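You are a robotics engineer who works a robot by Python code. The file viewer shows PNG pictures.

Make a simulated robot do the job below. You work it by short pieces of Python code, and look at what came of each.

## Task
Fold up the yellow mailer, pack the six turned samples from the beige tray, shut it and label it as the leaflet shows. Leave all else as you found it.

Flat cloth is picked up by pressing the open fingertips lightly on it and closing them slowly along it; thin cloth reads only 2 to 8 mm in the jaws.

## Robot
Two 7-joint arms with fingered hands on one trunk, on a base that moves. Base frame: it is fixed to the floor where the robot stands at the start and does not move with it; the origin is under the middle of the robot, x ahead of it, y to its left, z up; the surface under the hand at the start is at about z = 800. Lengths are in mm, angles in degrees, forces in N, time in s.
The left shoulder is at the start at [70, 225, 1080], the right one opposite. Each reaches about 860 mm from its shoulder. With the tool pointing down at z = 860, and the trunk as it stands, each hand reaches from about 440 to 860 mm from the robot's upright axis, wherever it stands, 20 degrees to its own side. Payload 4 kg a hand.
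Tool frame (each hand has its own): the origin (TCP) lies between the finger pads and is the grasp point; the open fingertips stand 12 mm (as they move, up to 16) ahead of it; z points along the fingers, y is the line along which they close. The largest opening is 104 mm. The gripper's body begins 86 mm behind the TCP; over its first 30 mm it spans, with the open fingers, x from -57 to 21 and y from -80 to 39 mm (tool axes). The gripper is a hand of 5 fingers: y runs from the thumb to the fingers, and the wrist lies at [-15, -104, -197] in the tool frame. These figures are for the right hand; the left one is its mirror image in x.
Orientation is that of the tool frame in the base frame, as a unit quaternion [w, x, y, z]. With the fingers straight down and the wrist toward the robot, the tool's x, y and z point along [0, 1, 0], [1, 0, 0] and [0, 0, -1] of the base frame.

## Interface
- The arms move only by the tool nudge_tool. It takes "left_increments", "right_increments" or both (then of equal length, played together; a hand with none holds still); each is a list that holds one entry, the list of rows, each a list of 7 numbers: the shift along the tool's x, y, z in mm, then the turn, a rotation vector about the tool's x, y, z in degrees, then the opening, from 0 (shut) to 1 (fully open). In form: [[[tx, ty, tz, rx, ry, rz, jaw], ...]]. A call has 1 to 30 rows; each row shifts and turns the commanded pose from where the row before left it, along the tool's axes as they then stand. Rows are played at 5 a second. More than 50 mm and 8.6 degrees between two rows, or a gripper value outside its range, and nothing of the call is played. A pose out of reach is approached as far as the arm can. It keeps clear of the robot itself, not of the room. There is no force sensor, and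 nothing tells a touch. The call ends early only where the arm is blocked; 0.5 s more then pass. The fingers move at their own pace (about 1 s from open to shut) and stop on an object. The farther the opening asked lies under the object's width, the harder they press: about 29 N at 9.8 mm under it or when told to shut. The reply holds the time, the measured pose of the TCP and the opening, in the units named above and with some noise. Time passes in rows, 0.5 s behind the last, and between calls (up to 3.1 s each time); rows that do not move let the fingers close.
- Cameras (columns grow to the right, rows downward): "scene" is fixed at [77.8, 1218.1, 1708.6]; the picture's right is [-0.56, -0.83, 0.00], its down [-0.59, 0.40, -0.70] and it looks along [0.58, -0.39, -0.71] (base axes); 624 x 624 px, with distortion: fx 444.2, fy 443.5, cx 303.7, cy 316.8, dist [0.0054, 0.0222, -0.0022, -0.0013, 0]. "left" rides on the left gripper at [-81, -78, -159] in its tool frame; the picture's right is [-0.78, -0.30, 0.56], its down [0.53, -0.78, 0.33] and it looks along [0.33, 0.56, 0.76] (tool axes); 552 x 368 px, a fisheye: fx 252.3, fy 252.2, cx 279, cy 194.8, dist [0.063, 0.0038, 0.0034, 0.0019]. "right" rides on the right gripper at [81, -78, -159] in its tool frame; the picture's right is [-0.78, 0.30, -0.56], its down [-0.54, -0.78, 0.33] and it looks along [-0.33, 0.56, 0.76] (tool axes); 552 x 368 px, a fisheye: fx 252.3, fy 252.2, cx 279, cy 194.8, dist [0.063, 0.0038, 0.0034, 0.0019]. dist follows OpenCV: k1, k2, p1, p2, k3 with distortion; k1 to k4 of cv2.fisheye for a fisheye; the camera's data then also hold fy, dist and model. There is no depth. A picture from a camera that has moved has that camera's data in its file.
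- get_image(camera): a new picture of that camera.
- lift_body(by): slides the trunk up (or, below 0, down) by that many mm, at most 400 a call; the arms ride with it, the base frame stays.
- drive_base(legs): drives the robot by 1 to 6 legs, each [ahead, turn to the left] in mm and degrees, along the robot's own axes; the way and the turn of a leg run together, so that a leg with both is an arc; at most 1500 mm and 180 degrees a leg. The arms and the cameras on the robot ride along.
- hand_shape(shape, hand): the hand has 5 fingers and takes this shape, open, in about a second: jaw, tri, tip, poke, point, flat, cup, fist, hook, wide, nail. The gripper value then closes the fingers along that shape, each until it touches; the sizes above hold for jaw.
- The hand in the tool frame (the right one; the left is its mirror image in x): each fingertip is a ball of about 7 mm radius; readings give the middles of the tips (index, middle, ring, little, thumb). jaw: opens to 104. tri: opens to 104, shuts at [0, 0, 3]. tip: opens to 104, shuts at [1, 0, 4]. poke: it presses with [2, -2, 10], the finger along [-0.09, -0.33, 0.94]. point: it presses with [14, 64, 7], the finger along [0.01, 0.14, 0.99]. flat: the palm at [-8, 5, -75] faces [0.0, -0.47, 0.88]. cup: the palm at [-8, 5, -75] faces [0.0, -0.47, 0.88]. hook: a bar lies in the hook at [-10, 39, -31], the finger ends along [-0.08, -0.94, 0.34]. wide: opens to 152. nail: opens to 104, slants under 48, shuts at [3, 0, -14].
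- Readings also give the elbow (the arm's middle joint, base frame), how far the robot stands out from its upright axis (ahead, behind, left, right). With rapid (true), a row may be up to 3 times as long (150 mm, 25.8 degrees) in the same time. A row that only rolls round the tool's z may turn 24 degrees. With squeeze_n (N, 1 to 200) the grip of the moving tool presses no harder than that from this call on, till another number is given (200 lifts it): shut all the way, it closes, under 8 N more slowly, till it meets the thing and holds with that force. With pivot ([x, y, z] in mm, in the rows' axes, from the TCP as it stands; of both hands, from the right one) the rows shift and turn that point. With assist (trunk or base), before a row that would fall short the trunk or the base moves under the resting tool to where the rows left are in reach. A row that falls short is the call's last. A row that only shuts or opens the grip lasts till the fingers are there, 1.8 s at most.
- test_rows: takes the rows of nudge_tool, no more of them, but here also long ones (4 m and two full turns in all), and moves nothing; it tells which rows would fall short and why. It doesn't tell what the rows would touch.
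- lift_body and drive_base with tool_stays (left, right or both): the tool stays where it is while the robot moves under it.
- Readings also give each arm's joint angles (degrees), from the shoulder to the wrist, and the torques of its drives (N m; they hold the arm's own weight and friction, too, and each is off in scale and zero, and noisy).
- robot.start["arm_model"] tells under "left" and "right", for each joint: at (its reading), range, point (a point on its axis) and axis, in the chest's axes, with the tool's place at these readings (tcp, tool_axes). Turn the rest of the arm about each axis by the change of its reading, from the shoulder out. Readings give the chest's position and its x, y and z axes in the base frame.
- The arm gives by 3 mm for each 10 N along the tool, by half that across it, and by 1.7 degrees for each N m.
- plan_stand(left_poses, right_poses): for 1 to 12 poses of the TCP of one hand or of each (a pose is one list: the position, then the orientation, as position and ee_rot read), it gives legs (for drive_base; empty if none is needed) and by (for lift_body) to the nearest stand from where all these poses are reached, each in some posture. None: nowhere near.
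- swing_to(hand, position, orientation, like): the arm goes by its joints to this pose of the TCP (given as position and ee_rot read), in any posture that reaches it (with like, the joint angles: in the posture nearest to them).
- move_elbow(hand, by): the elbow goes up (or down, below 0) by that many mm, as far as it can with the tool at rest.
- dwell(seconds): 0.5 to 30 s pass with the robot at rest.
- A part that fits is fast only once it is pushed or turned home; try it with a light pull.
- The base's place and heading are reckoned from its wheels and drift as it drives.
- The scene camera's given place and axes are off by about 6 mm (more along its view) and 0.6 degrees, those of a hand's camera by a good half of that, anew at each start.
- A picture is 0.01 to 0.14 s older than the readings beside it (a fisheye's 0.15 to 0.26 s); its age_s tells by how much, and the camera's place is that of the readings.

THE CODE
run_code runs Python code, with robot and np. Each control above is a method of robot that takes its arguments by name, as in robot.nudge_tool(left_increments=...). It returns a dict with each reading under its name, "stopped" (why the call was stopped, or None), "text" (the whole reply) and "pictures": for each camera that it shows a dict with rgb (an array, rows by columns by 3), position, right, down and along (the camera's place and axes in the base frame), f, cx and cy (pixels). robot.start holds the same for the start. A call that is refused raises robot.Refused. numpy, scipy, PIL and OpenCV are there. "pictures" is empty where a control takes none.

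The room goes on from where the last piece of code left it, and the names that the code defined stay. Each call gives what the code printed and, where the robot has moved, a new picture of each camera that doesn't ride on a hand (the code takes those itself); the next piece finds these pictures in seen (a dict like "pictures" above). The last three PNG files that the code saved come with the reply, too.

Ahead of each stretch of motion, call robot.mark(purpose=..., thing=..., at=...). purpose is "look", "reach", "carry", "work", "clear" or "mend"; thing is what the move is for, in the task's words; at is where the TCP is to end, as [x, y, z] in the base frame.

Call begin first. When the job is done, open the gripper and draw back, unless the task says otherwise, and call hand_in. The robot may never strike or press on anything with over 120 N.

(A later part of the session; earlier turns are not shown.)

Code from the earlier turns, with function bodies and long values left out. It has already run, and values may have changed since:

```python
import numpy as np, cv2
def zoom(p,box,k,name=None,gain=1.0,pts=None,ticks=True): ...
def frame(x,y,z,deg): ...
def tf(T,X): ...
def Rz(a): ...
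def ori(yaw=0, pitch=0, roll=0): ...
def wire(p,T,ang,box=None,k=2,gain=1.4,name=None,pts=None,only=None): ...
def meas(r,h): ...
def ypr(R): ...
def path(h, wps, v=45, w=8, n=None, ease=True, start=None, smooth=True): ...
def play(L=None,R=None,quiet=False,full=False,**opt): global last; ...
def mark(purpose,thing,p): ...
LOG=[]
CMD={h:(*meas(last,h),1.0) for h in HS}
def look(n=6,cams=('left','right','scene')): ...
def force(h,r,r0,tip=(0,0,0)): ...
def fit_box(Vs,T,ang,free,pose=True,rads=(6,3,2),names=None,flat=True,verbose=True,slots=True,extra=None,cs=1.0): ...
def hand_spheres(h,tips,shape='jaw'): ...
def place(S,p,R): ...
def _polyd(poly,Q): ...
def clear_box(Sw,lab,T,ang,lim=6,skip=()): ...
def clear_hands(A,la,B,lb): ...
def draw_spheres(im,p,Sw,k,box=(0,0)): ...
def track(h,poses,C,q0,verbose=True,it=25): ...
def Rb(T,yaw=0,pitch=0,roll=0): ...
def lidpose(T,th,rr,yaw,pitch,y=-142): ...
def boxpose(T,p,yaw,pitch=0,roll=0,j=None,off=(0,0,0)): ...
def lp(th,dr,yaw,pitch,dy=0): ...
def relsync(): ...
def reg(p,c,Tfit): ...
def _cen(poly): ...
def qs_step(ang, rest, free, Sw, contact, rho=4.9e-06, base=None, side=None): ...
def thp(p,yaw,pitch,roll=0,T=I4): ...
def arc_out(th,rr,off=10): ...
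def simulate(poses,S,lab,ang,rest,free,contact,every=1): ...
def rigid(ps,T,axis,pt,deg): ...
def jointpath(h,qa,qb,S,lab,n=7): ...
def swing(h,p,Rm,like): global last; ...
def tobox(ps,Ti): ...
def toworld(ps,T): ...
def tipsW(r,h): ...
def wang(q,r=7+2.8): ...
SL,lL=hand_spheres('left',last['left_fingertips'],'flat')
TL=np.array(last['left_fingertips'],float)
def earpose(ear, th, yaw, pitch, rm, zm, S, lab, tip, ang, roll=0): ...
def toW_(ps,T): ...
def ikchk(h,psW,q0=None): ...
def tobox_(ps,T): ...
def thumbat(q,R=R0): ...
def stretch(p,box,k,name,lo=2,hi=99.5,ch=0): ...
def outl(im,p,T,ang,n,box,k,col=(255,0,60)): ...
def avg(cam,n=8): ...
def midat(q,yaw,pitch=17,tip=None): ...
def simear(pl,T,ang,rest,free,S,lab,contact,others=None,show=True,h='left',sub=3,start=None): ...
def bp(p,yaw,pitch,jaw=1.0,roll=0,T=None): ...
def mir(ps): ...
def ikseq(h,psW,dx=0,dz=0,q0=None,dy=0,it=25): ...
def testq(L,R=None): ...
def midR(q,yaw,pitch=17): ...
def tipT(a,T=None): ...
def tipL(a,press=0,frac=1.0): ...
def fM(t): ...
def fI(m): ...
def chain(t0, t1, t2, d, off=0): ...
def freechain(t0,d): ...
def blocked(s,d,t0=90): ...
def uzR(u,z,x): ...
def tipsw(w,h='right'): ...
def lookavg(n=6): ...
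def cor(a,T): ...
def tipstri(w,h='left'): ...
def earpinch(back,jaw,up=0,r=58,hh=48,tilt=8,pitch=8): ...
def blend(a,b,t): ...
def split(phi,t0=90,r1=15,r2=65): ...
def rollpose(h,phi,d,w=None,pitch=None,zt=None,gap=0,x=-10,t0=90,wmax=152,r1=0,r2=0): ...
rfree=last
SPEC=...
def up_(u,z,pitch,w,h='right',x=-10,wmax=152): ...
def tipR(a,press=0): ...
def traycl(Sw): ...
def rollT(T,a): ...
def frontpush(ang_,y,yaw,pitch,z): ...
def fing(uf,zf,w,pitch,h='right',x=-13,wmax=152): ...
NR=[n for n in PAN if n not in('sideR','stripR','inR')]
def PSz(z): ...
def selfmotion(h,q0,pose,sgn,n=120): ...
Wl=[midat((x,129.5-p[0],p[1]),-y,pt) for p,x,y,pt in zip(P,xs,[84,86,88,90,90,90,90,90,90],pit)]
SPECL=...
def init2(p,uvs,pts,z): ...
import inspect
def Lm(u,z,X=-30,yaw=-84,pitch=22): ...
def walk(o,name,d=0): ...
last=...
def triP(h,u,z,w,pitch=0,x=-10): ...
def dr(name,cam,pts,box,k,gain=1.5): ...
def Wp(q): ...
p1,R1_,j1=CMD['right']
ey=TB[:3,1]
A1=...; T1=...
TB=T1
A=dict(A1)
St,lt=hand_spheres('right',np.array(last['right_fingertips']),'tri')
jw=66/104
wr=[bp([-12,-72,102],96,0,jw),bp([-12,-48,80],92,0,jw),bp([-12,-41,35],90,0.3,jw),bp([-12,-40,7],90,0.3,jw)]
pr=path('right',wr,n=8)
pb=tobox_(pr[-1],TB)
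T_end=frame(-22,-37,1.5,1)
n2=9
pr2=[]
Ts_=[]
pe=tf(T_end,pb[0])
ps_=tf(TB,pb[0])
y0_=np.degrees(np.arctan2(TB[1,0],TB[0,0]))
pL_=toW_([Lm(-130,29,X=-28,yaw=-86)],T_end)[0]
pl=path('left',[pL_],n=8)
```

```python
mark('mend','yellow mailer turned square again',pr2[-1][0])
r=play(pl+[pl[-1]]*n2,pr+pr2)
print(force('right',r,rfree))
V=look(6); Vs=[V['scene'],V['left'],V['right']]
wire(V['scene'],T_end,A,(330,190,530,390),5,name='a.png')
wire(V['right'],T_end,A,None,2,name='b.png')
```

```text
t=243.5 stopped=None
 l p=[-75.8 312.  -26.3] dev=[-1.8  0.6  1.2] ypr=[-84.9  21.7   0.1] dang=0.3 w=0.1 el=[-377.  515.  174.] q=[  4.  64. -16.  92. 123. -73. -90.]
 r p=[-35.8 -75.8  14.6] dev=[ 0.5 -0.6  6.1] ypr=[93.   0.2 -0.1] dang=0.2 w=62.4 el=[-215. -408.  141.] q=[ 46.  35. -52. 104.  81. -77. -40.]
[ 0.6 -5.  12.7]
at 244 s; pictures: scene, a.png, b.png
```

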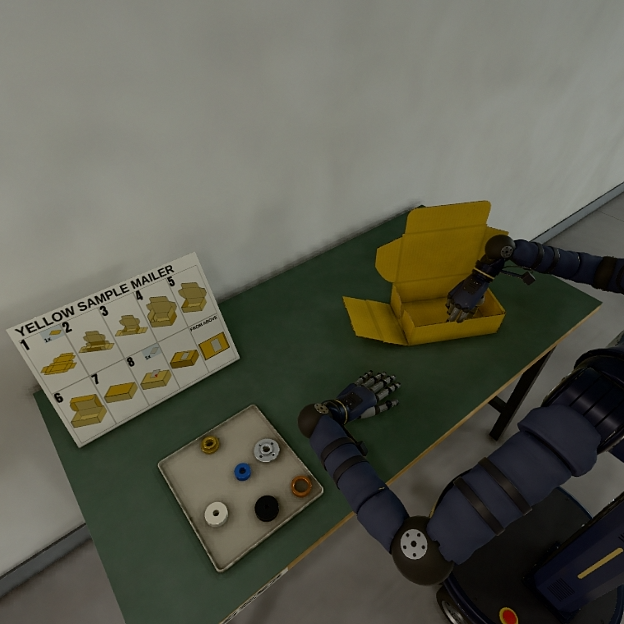

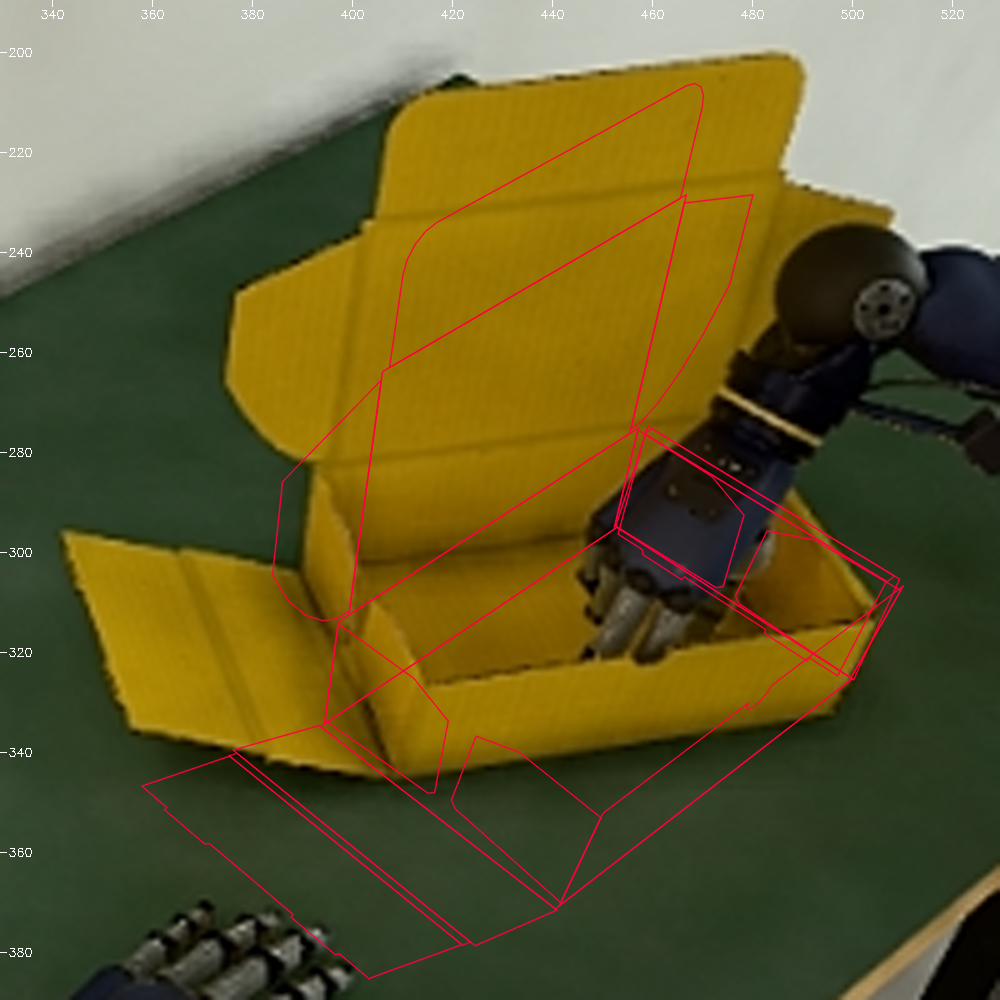

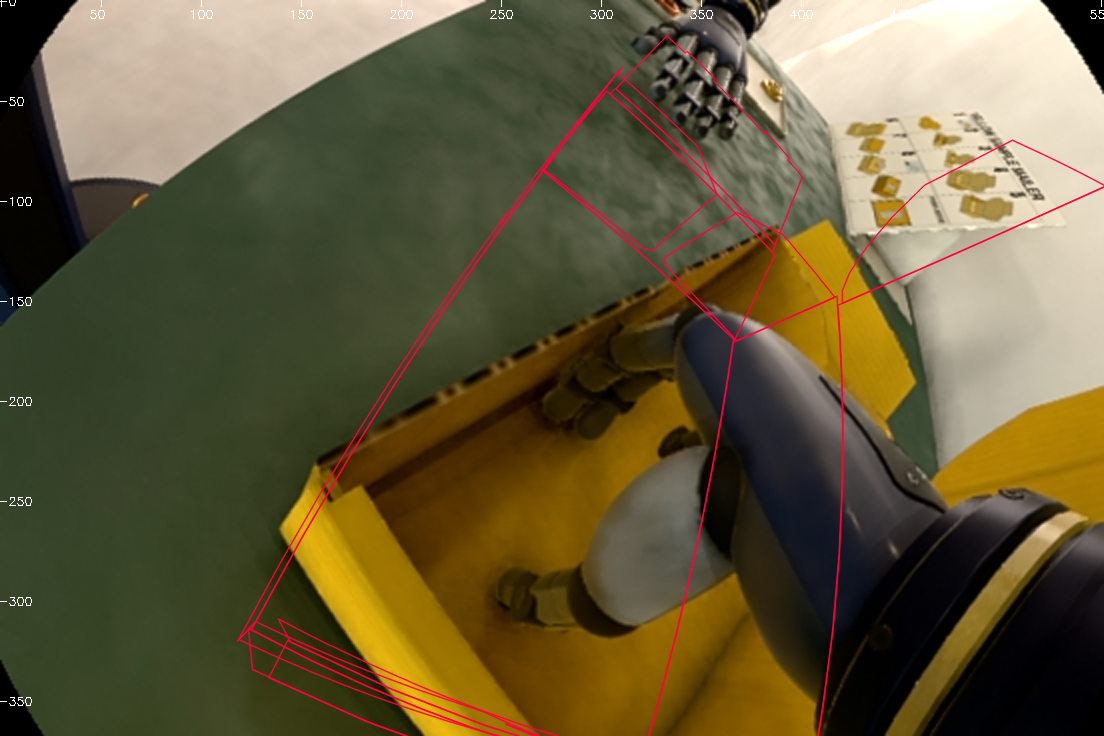

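```python
T1,A1=fit_box(Vs,frame(23,-62,1.5,-26),A,['front','back','lid','tuck','wingL','wingR','sideL'],rads=(8,4,2),names=NR)
TB=T1
wire(V['scene'],T1,A1,(330,190,530,390),5,name='a.png')
print(tobox_(meas(last,'right')[:2]+(0,),TB)[0], [np.round(tf(np.linalg.inv(TB),t_),1) for t_ in tipsW(last,'right')])
def yawed(ps,dy,piv=None):
    p,R,j=ps; c_=p+R@np.array(piv if piv is not None else [0,0,0.]); Rn=Rz(dy)@R
    return (c_-Rn@np.array(piv if piv is not None else [0,0,0.]),Rn,j)
seq1=[Lm(-175,30,X=-45,yaw=-70),Lm(-128,34,X=-35,yaw=-78)]+Wl
seq2=[rollpose('left',**sp)[0] for sp in [dict(phi=133,d=48,w=152,pitch=25)]+SPECL[:3]+SPEC]
for s_ in (seq1,seq2):
    for k in range(1,len(s_)+1,2):
        print(ikseq('left',toW_((seq1 if s_ is seq2 else [])+s_[:k],TB)))
```

```text
([21.7, -61.6, 1.5], [-27.0, 0.0, 0.0]) {'front': 85.5, 'back': 84.5, 'lid': 1.6, 'wingL': 5.9, 'ebL': 90.0, 'efL': 92.0, 'wingR': 3.4, 'ebR': 92.0, 'efR': 93.0, 'sideR': 90.0, 'stripR': 90.0, 'inR': 90.0, 'sideL': 23.6, 'stripL': 0.0, 'inL': 0.0, 'tuck': 1.4} [133, 87, 58] 0.13 [[-0.0, -0.1, 0.0], [-1.4, -0.3, -0.8], [-1.4, -2.2, -1.1]]
[-44.8 -38.8  13.1] [array([-69.6, -11.1,   8.9]), array([-55.5,  -2.3,  10.2]), array([-19.2, -32.3,  70.3]), array([ -8.2, -27.7,  76.5]), array([-24.4, -71.7,  10.5])]
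(array([108,  54, 110,  18,  64,  10,  60]), np.float64(30.9), array([  62,   31,  -37,   20,  100, -105, -112]), array([-149.,  379.,  203.]))
(array([100,  44, 107,   1,  64,   3,  49]), np.float64(51.0), array([  66,   25,  -38,   20,   95, -112, -115]), array([-127.,  346.,  216.]))
(array([ 95,  41, 106,   1,  64,   1,  49]), np.float64(51.0), array([  70,   21,  -38,   20,   95, -114, -111]), array([-112.,  324.,  234.]))
(array([ 92,  36, 105,   1,  63,   1,  49]), np.float64(51.0), array([  71,   17,  -41,   22,  101, -113, -106]), array([-105.,  301.,  236.]))
(array([92, 36, 96,  1, 49,  1, 49]), np.float64(51.0), array([  68,   20,  -51,   38,  115, -104,  -97]), array([-116.,  317.,  216.]))
(array([92, 36, 94,  1, 47,  1, 49]), np.float64(51.0), array([  66,   21,  -53,   43,  117, -101,  -94]), array([-120.,  323.,  210.]))
(array([92, 36, 94,  1, 47,  1, 49]), np.float64(51.0), array([  67,   21,  -53,   44,  117, -101,  -93]), array([-118.,  319.,  213.]))
(array([92, 36, 94,  1, 46,  1, 49]), np.float64(51.0), array([ 63,  20, -50,  51, 118, -97, -87]), array([-125.,  316.,  195.]))
(array([92, 36, 93,  1, 46,  1, 49]), np.float64(51.0), array([ 63,  20, -54,  58, 113, -92, -84]), array([-127.,  318.,  191.]))
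(array([92, 36, 85,  1, 46,  1, 49]), np.float64(51.0), array([ 67,  22, -62,  64, 109, -87, -79]), array([-122.,  325.,  209.]))
(array([92, 36, 78,  1, 46,  1, 49]), np.float64(51.0), array([ 70,  22, -69,  67, 105, -85, -76]), array([-117.,  326.,  223.]))
(array([92, 36, 76,  1, 46,  1, 49]), np.float64(51.0), array([ 70,  22, -71,  68, 104, -83, -75]), array([-116.,  326.,  226.]))
at 244 s; pictures: a.png
```

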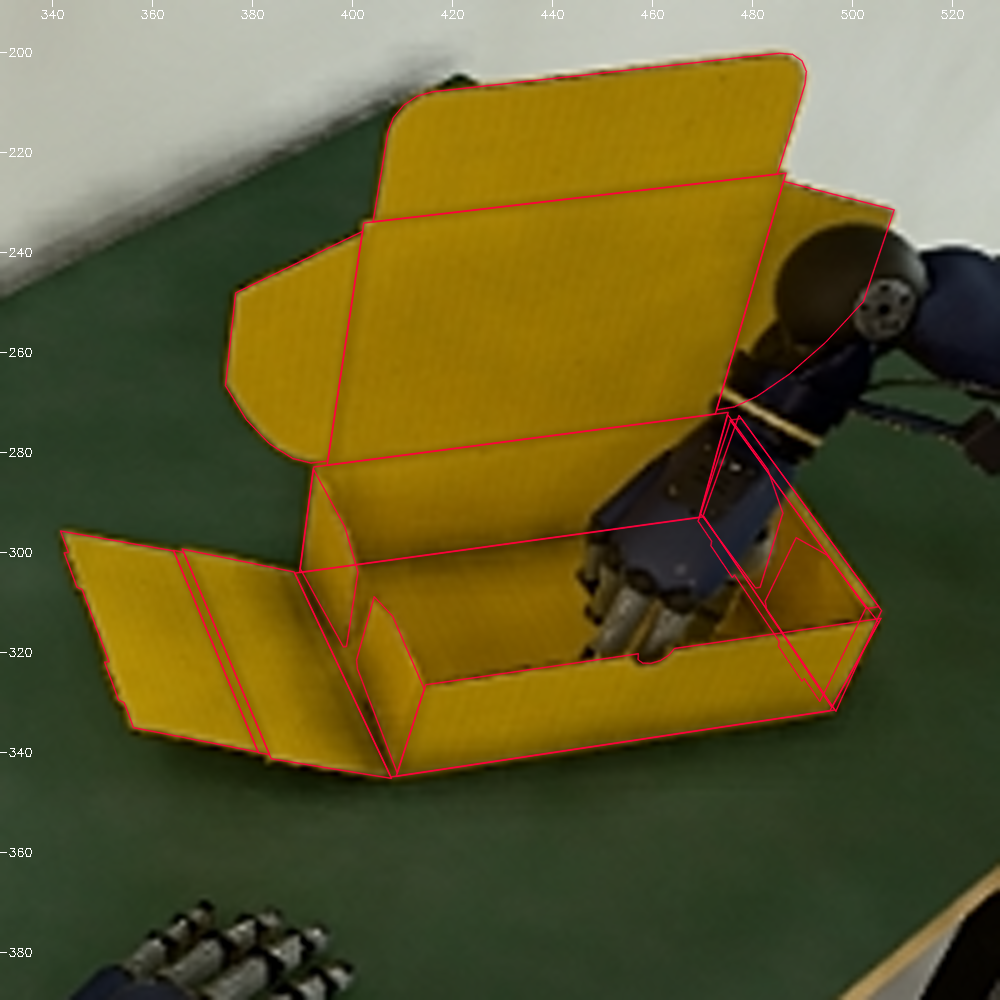

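```python
A=dict(A1); A.update(sideL=23)
WLB=[Lm(-150,30,X=-115,yaw=-50),Lm(-128,33,X=-66,yaw=-52),Lm(-122,49,X=-54,yaw=-54),Lm(-108,75,X=-48,yaw=-60),Lm(-87,98,X=-42,yaw=-67,pitch=23),
     Lm(-61,117,X=-34,yaw=-74,pitch=24),Lm(-32,129,X=-26,yaw=-81,pitch=25),Lm(-6,135,X=-19,yaw=-86,pitch=25),Lm(21,135,X=-15,yaw=-88,pitch=25),Lm(38,132,X=-14,yaw=-88,pitch=25)]
pl=path('left',toW_(WLB,TB),n=20)
print(ikseq('left',pl))
SRn,lRn=hand_spheres('right',np.array(last['right_fingertips']),'tri'); SRw_=place(SRn,*meas(last,'right')[:2])
Ti=np.linalg.inv(TB)
for p,R,j in pl:
    Sw=place(SL,p,R); q_=tf(Ti,p+R@TL[1])
    print(np.round([q_[0],129.5-q_[1],q_[2]]),clear_box(Sw,lL,TB,A,lim=12),clear_hands(Sw,lL,SRw_,lRn) if False else '')
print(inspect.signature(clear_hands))
print(testq(pl))
```

```text
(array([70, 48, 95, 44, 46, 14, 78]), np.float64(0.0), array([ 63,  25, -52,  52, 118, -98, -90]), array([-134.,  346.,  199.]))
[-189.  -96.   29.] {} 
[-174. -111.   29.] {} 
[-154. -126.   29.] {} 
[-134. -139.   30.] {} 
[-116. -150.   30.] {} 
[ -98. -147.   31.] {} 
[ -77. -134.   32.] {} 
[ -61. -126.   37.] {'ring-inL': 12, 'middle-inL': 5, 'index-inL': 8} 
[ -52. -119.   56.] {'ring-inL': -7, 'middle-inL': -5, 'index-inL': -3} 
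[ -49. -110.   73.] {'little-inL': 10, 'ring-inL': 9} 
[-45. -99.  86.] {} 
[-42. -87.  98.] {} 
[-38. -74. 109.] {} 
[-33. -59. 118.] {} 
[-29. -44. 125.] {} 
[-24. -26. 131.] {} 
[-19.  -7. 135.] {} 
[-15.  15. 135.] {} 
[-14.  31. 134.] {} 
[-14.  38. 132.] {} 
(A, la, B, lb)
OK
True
at 244 s; pictures: scene
```

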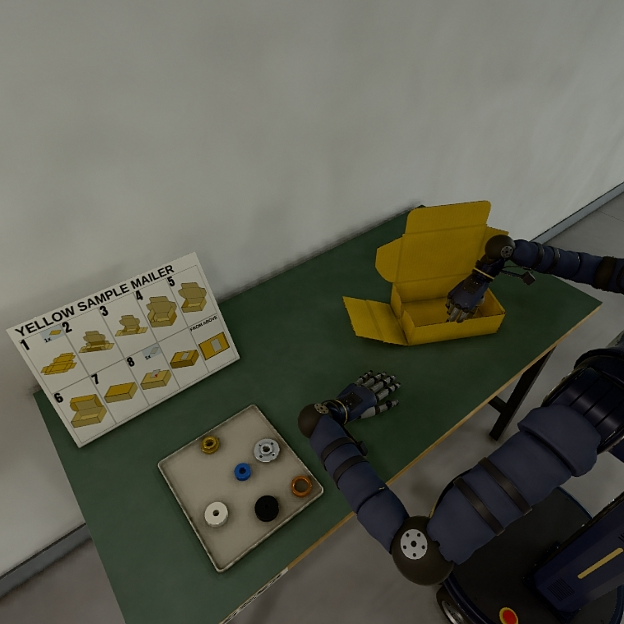

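```python
mark('work','left side wall of the yellow mailer',pl[-1][0])
r=play(pl,None)
V=look(6); Vs=[V['scene'],V['left'],V['right']]
Ag=dict(A); Ag.update(sideL=100,stripL=18,inL=18,ebL=100,efL=100)
print(force('right',r,rfree))
wire(V['scene'],TB,Ag,(330,190,530,390),5,name='a.png')
wire(V['right'],TB,Ag,(280,20,500,240),5,name='b.png')
wire(V['left'],TB,Ag,None,2,name='c.png')
```

```text
t=248.0 stopped=None
 l p=[ 78.1 112.4  72.9] dev=[0.9 1.8 2.1] ypr=[-115.    25.5    0.2] dang=0.5 w=95.9 el=[-136.  333.  180.] q=[  60.   23.  -40.   52.  109. -103.  -88.]
 r p=[-35.9 -75.6  14.7] dev=[ 0.4 -0.4  6.2] ypr=[93.   0.2 -0.1] dang=0.2 w=63.2 el=[-211. -408.  137.] q=[ 46.  35. -52. 104.  81. -77. -40.]
[ 0.2 -4.8 12.7]
at 248 s; pictures: scene, a.png, b.png, c.png
```

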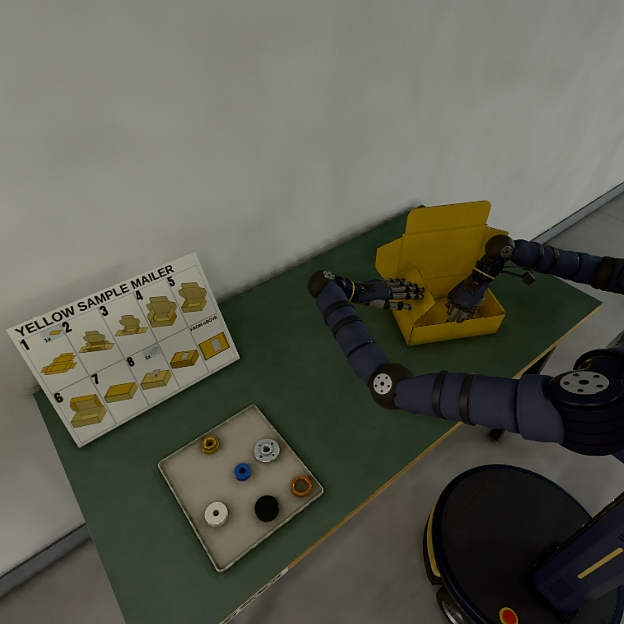

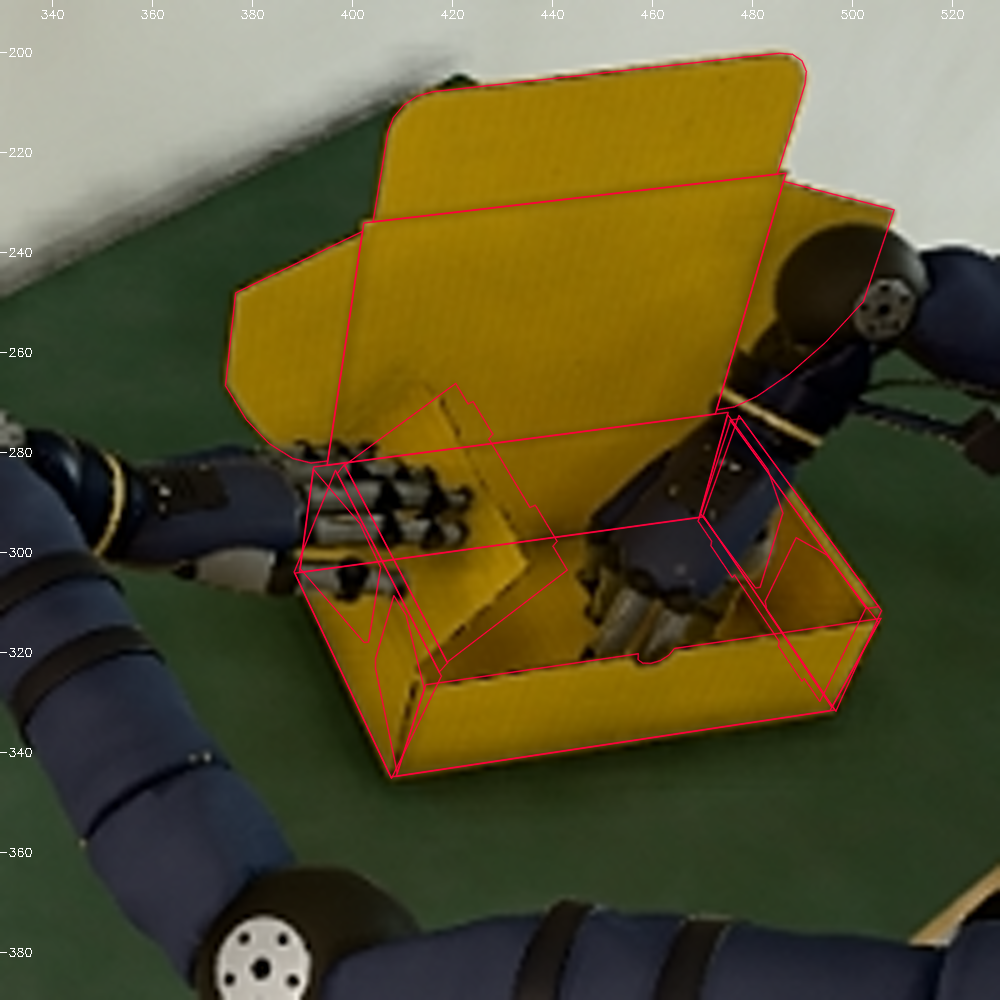

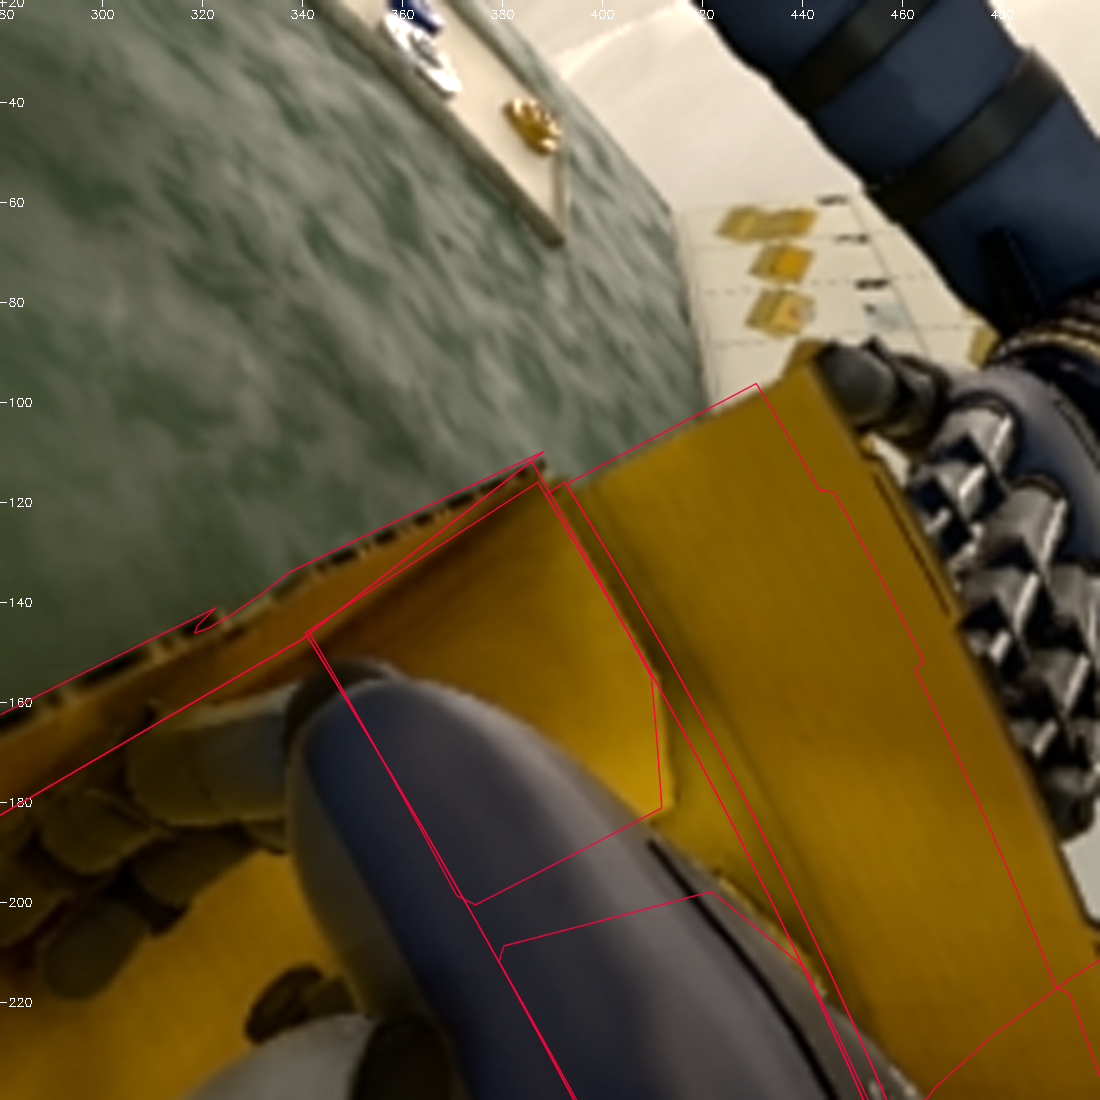

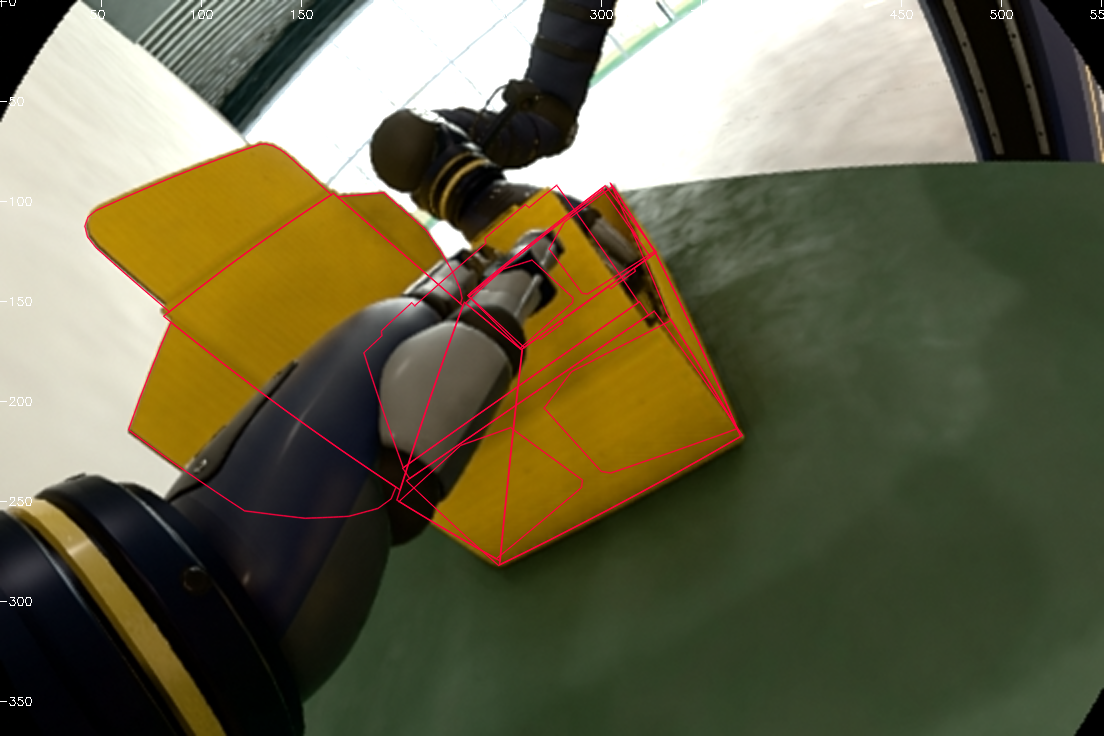

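```python
r=robot.hand_shape(shape='wide',hand='left'); last=r; LOG.append(r); CMD['left']=(CMD['left'][0],CMD['left'][1],1.0)
print(r['left_fingertips'])
def RP_(**sp):
    (p,R,j),an,w_,pi=rollpose('left',x=-14,**sp); return toW_([(p,R,j)],TB)[0]
wl=[RP_(phi=133,d=48,w=152,pitch=25),RP_(phi=141,d=48,w=130,pitch=27),RP_(phi=153,d=48,w=104,pitch=28)]
pl=path('left',wl,n=6)
Ti=np.linalg.inv(TB)
for p,R,j in pl:
    q_=tf(Ti,p+R@tipsw(j*152,'left')[1]); print(np.round([q_[0],129.5-q_[1],q_[2]]),round(j*152))
if testq(pl):
    mark('work','left inner wall of the yellow mailer',pl[-1][0])
    r=play(pl,None,squeeze_n=200)
    V=look(6)
    Ag=dict(A); Ag.update(sideL=90,stripL=32,inL=32)
    wire(V['scene'],TB,Ag,(330,220,480,370),7,name='a.png',only=['sideL','stripL','inL','front'])
    wire(V['right'],TB,Ag,(280,20,500,240),5,name='b.png',only=['sideL','stripL','inL','front'])
    wire(V['left'],TB,Ag,(150,60,420,330),4,name='c.png',only=['sideL','stripL','inL','front'])
```

```text
[[-6.2, 81.8, -14.3], [10.5, 84.2, -13.9], [27.4, 87.5, -17.8], [46.6, 77.3, -37.8], [-12.0, -74.3, -8.0]]
[-10.  23. 121.] 152
[ -3.  28. 127.] 152
[ -3.  33. 125.] 137
[ -3.  37. 120.] 121
[ -3.  40. 117.] 109
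[ -3.  42. 115.] 104
OK
t=250.8 stopped=None
 l p=[73.8 69.6 94.8] dev=[ 0.4 -0.9  4.1] ypr=[-116.8   28.2    0.2] dang=0.3 w=106.5 el=[-134.  309.  183.] q=[  60.   18.  -40.   51.  109. -102.  -86.]
 r p=[-35.9 -75.6  14.7] dev=[ 0.4 -0.4  6.2] ypr=[93.   0.2 -0.1] dang=0.2 w=63.5 el=[-215. -406.  139.] q=[ 46.  35. -52. 104.  81. -77. -41.]
at 251 s; pictures: scene, a.png, b.png, c.png
```

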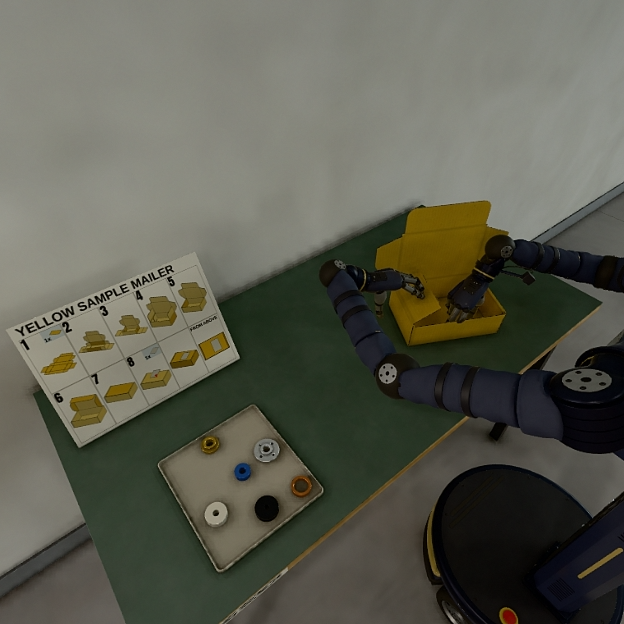

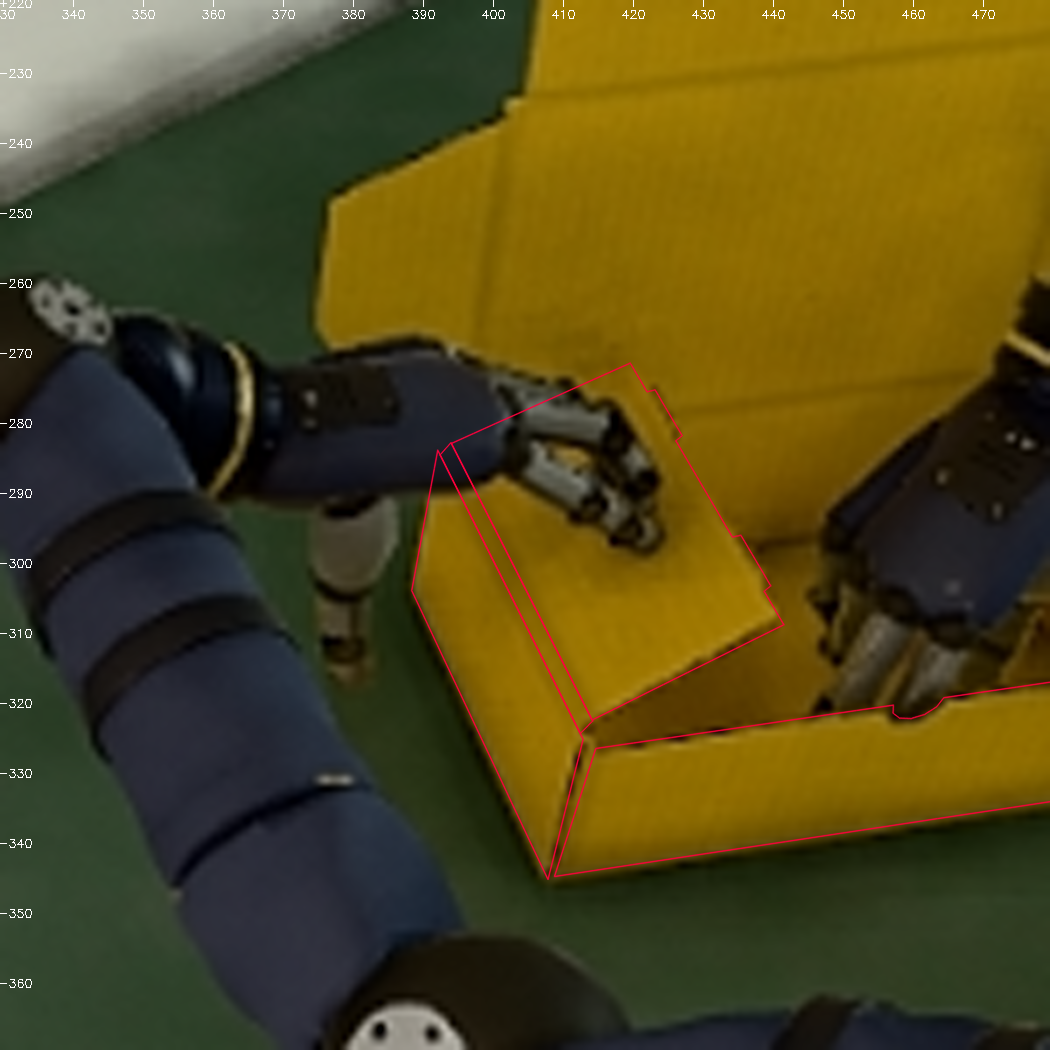

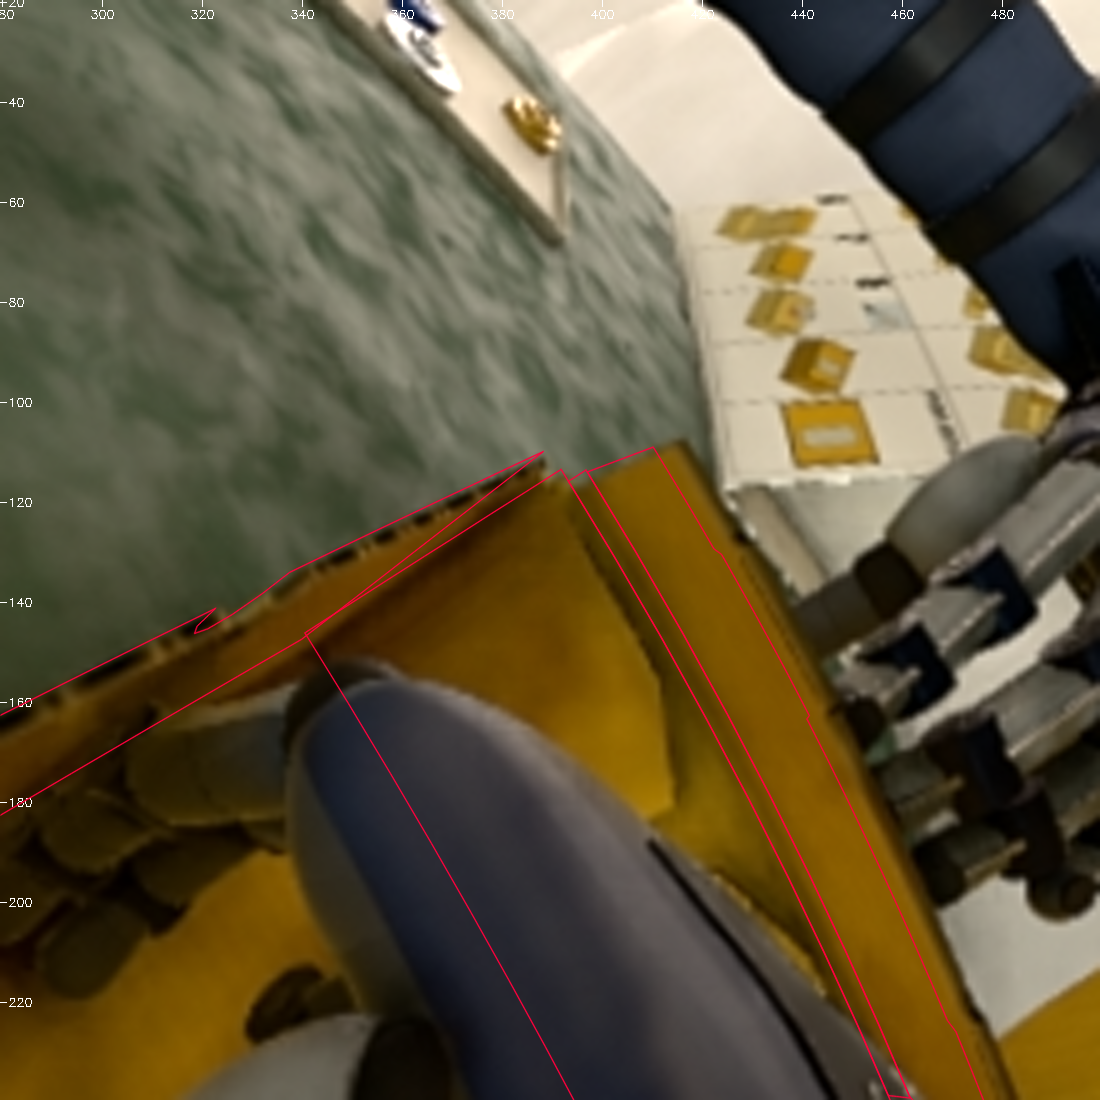

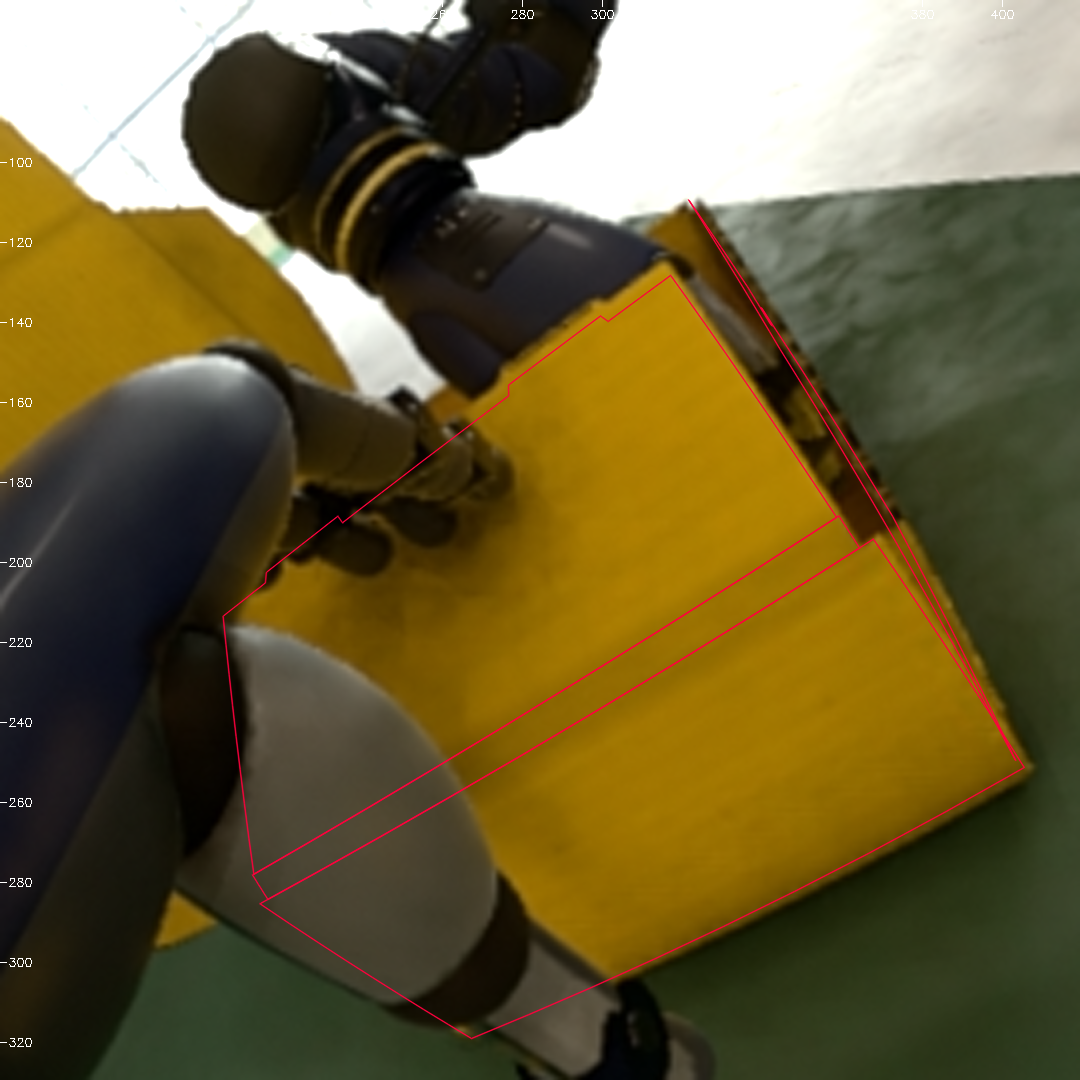

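```python
r=robot.hand_shape(shape='tri',hand='left'); last=r; LOG.append(r); CMD['left']=(CMD['left'][0],CMD['left'][1],1.0)
print(r['left_fingertips']); lfree=LOG[-4]
def RT_(**sp):
    (p,R,j),an,w_,pi=rollpose('left',x=-14,**sp); q_=toW_([(p,R,min(1,w_/104))],TB)[0]
    print(sp,np.round([129.5-p[1],p[2]],1),round(w_),round(pi)); return q_
wl=[RT_(phi=165,d=47,w=84,pitch=29),RT_(phi=186,d=46,zt=51,gap=2),RT_(phi=202,d=45,zt=52,gap=1.5),RT_(phi=218,d=43,zt=52,gap=1),RT_(phi=234,d=40,zt=50,gap=0.5)]
wl=[(p-np.array([0,0,2.]),R,j) for p,R,j in wl]
pl=path('left',wl,n=9)
Ti=np.linalg.inv(TB)
for p,R,j in pl:
    q_=tf(Ti,p+R@tipstri(j*104,'left')[1]); c_=tf(Ti,p+R@np.array([25,4,-33.])); print(np.round([q_[0],129.5-q_[1],q_[2]]),round(j*104),np.round([129.5-c_[1],c_[2]]))
if testq(pl):
    r=play(pl,None)
    print(r['left_fingertips'])
    V=look(6)
    Ag=dict(A); Ag.update(sideL=90,stripL=72,inL=72)
    wire(V['scene'],TB,Ag,(330,220,480,370),7,name='a.png',only=['sideL','stripL','inL','front'])
    wire(V['right'],TB,Ag,(280,20,500,240),5,name='b.png',only=['sideL','stripL','inL','front'])
    wire(V['left'],TB,Ag,(150,60,420,330),4,name='c.png',only=['sideL','stripL','inL','front'])
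```

```text
[[-8.1, 57.1, 3.8], [9.5, 58.6, 3.9], [24.4, -7.2, -52.0], [37.3, -9.0, -56.3], [0.2, -59.5, 1.8]]
{'phi': 165, 'd': 47, 'w': 84, 'pitch': 29} [ 2. 85.] 84 29
{'phi': 186, 'd': 46, 'zt': 51, 'gap': 2} [18.2 72.8] 59 30
{'phi': 202, 'd': 45, 'zt': 52, 'gap': 1.5} [18.7 66.9] 51 20
{'phi': 218, 'd': 43, 'zt': 52, 'gap': 1} [17.  61.1] 43 11
{'phi': 234, 'd': 40, 'zt': 50, 'gap': 0.5} [13.6 55.8] 34 5
[ -4.  44. 112.] 98 [-19. 119.]
[ -5.  47. 105.] 84 [-11. 114.]
[-5. 51. 91.] 64 [  2. 105.]
[-4. 51. 82.] 56 [  7. 100.]
[-4. 51. 76.] 53 [10. 98.]
[-4. 50. 69.] 48 [13. 96.]
[-4. 46. 62.] 43 [15. 92.]
[-4. 41. 56.] 37 [15. 89.]
[-5. 38. 53.] 34 [15. 87.]
OK
t=254.0 stopped=None
 l p=[61.5 48.9 57.1] dev=[-0.4  0.8  1.8] ypr=[-116.8    5.     0.1] dang=0.3 w=51.3 el=[-129.  312.  184.] q=[ 61.  20. -50.  68.  94. -94. -75.]
 r p=[-36.  -75.6  14.7] dev=[ 0.3 -0.4  6.2] ypr=[92.9 -0.  -0.2] dang=0.4 w=63.5 el=[-215. -406.  140.] q=[ 46.  35. -52. 104.  81. -77. -41.]
[[-9.7, 36.7, 4.4], [8.9, 39.1, 3.6], [24.8, -7.4, -55.6], [36.1, -8.8, -62.3], [0.3, -26.4, 2.4]]
at 255 s; pictures: scene, a.png, b.png, c.png
```

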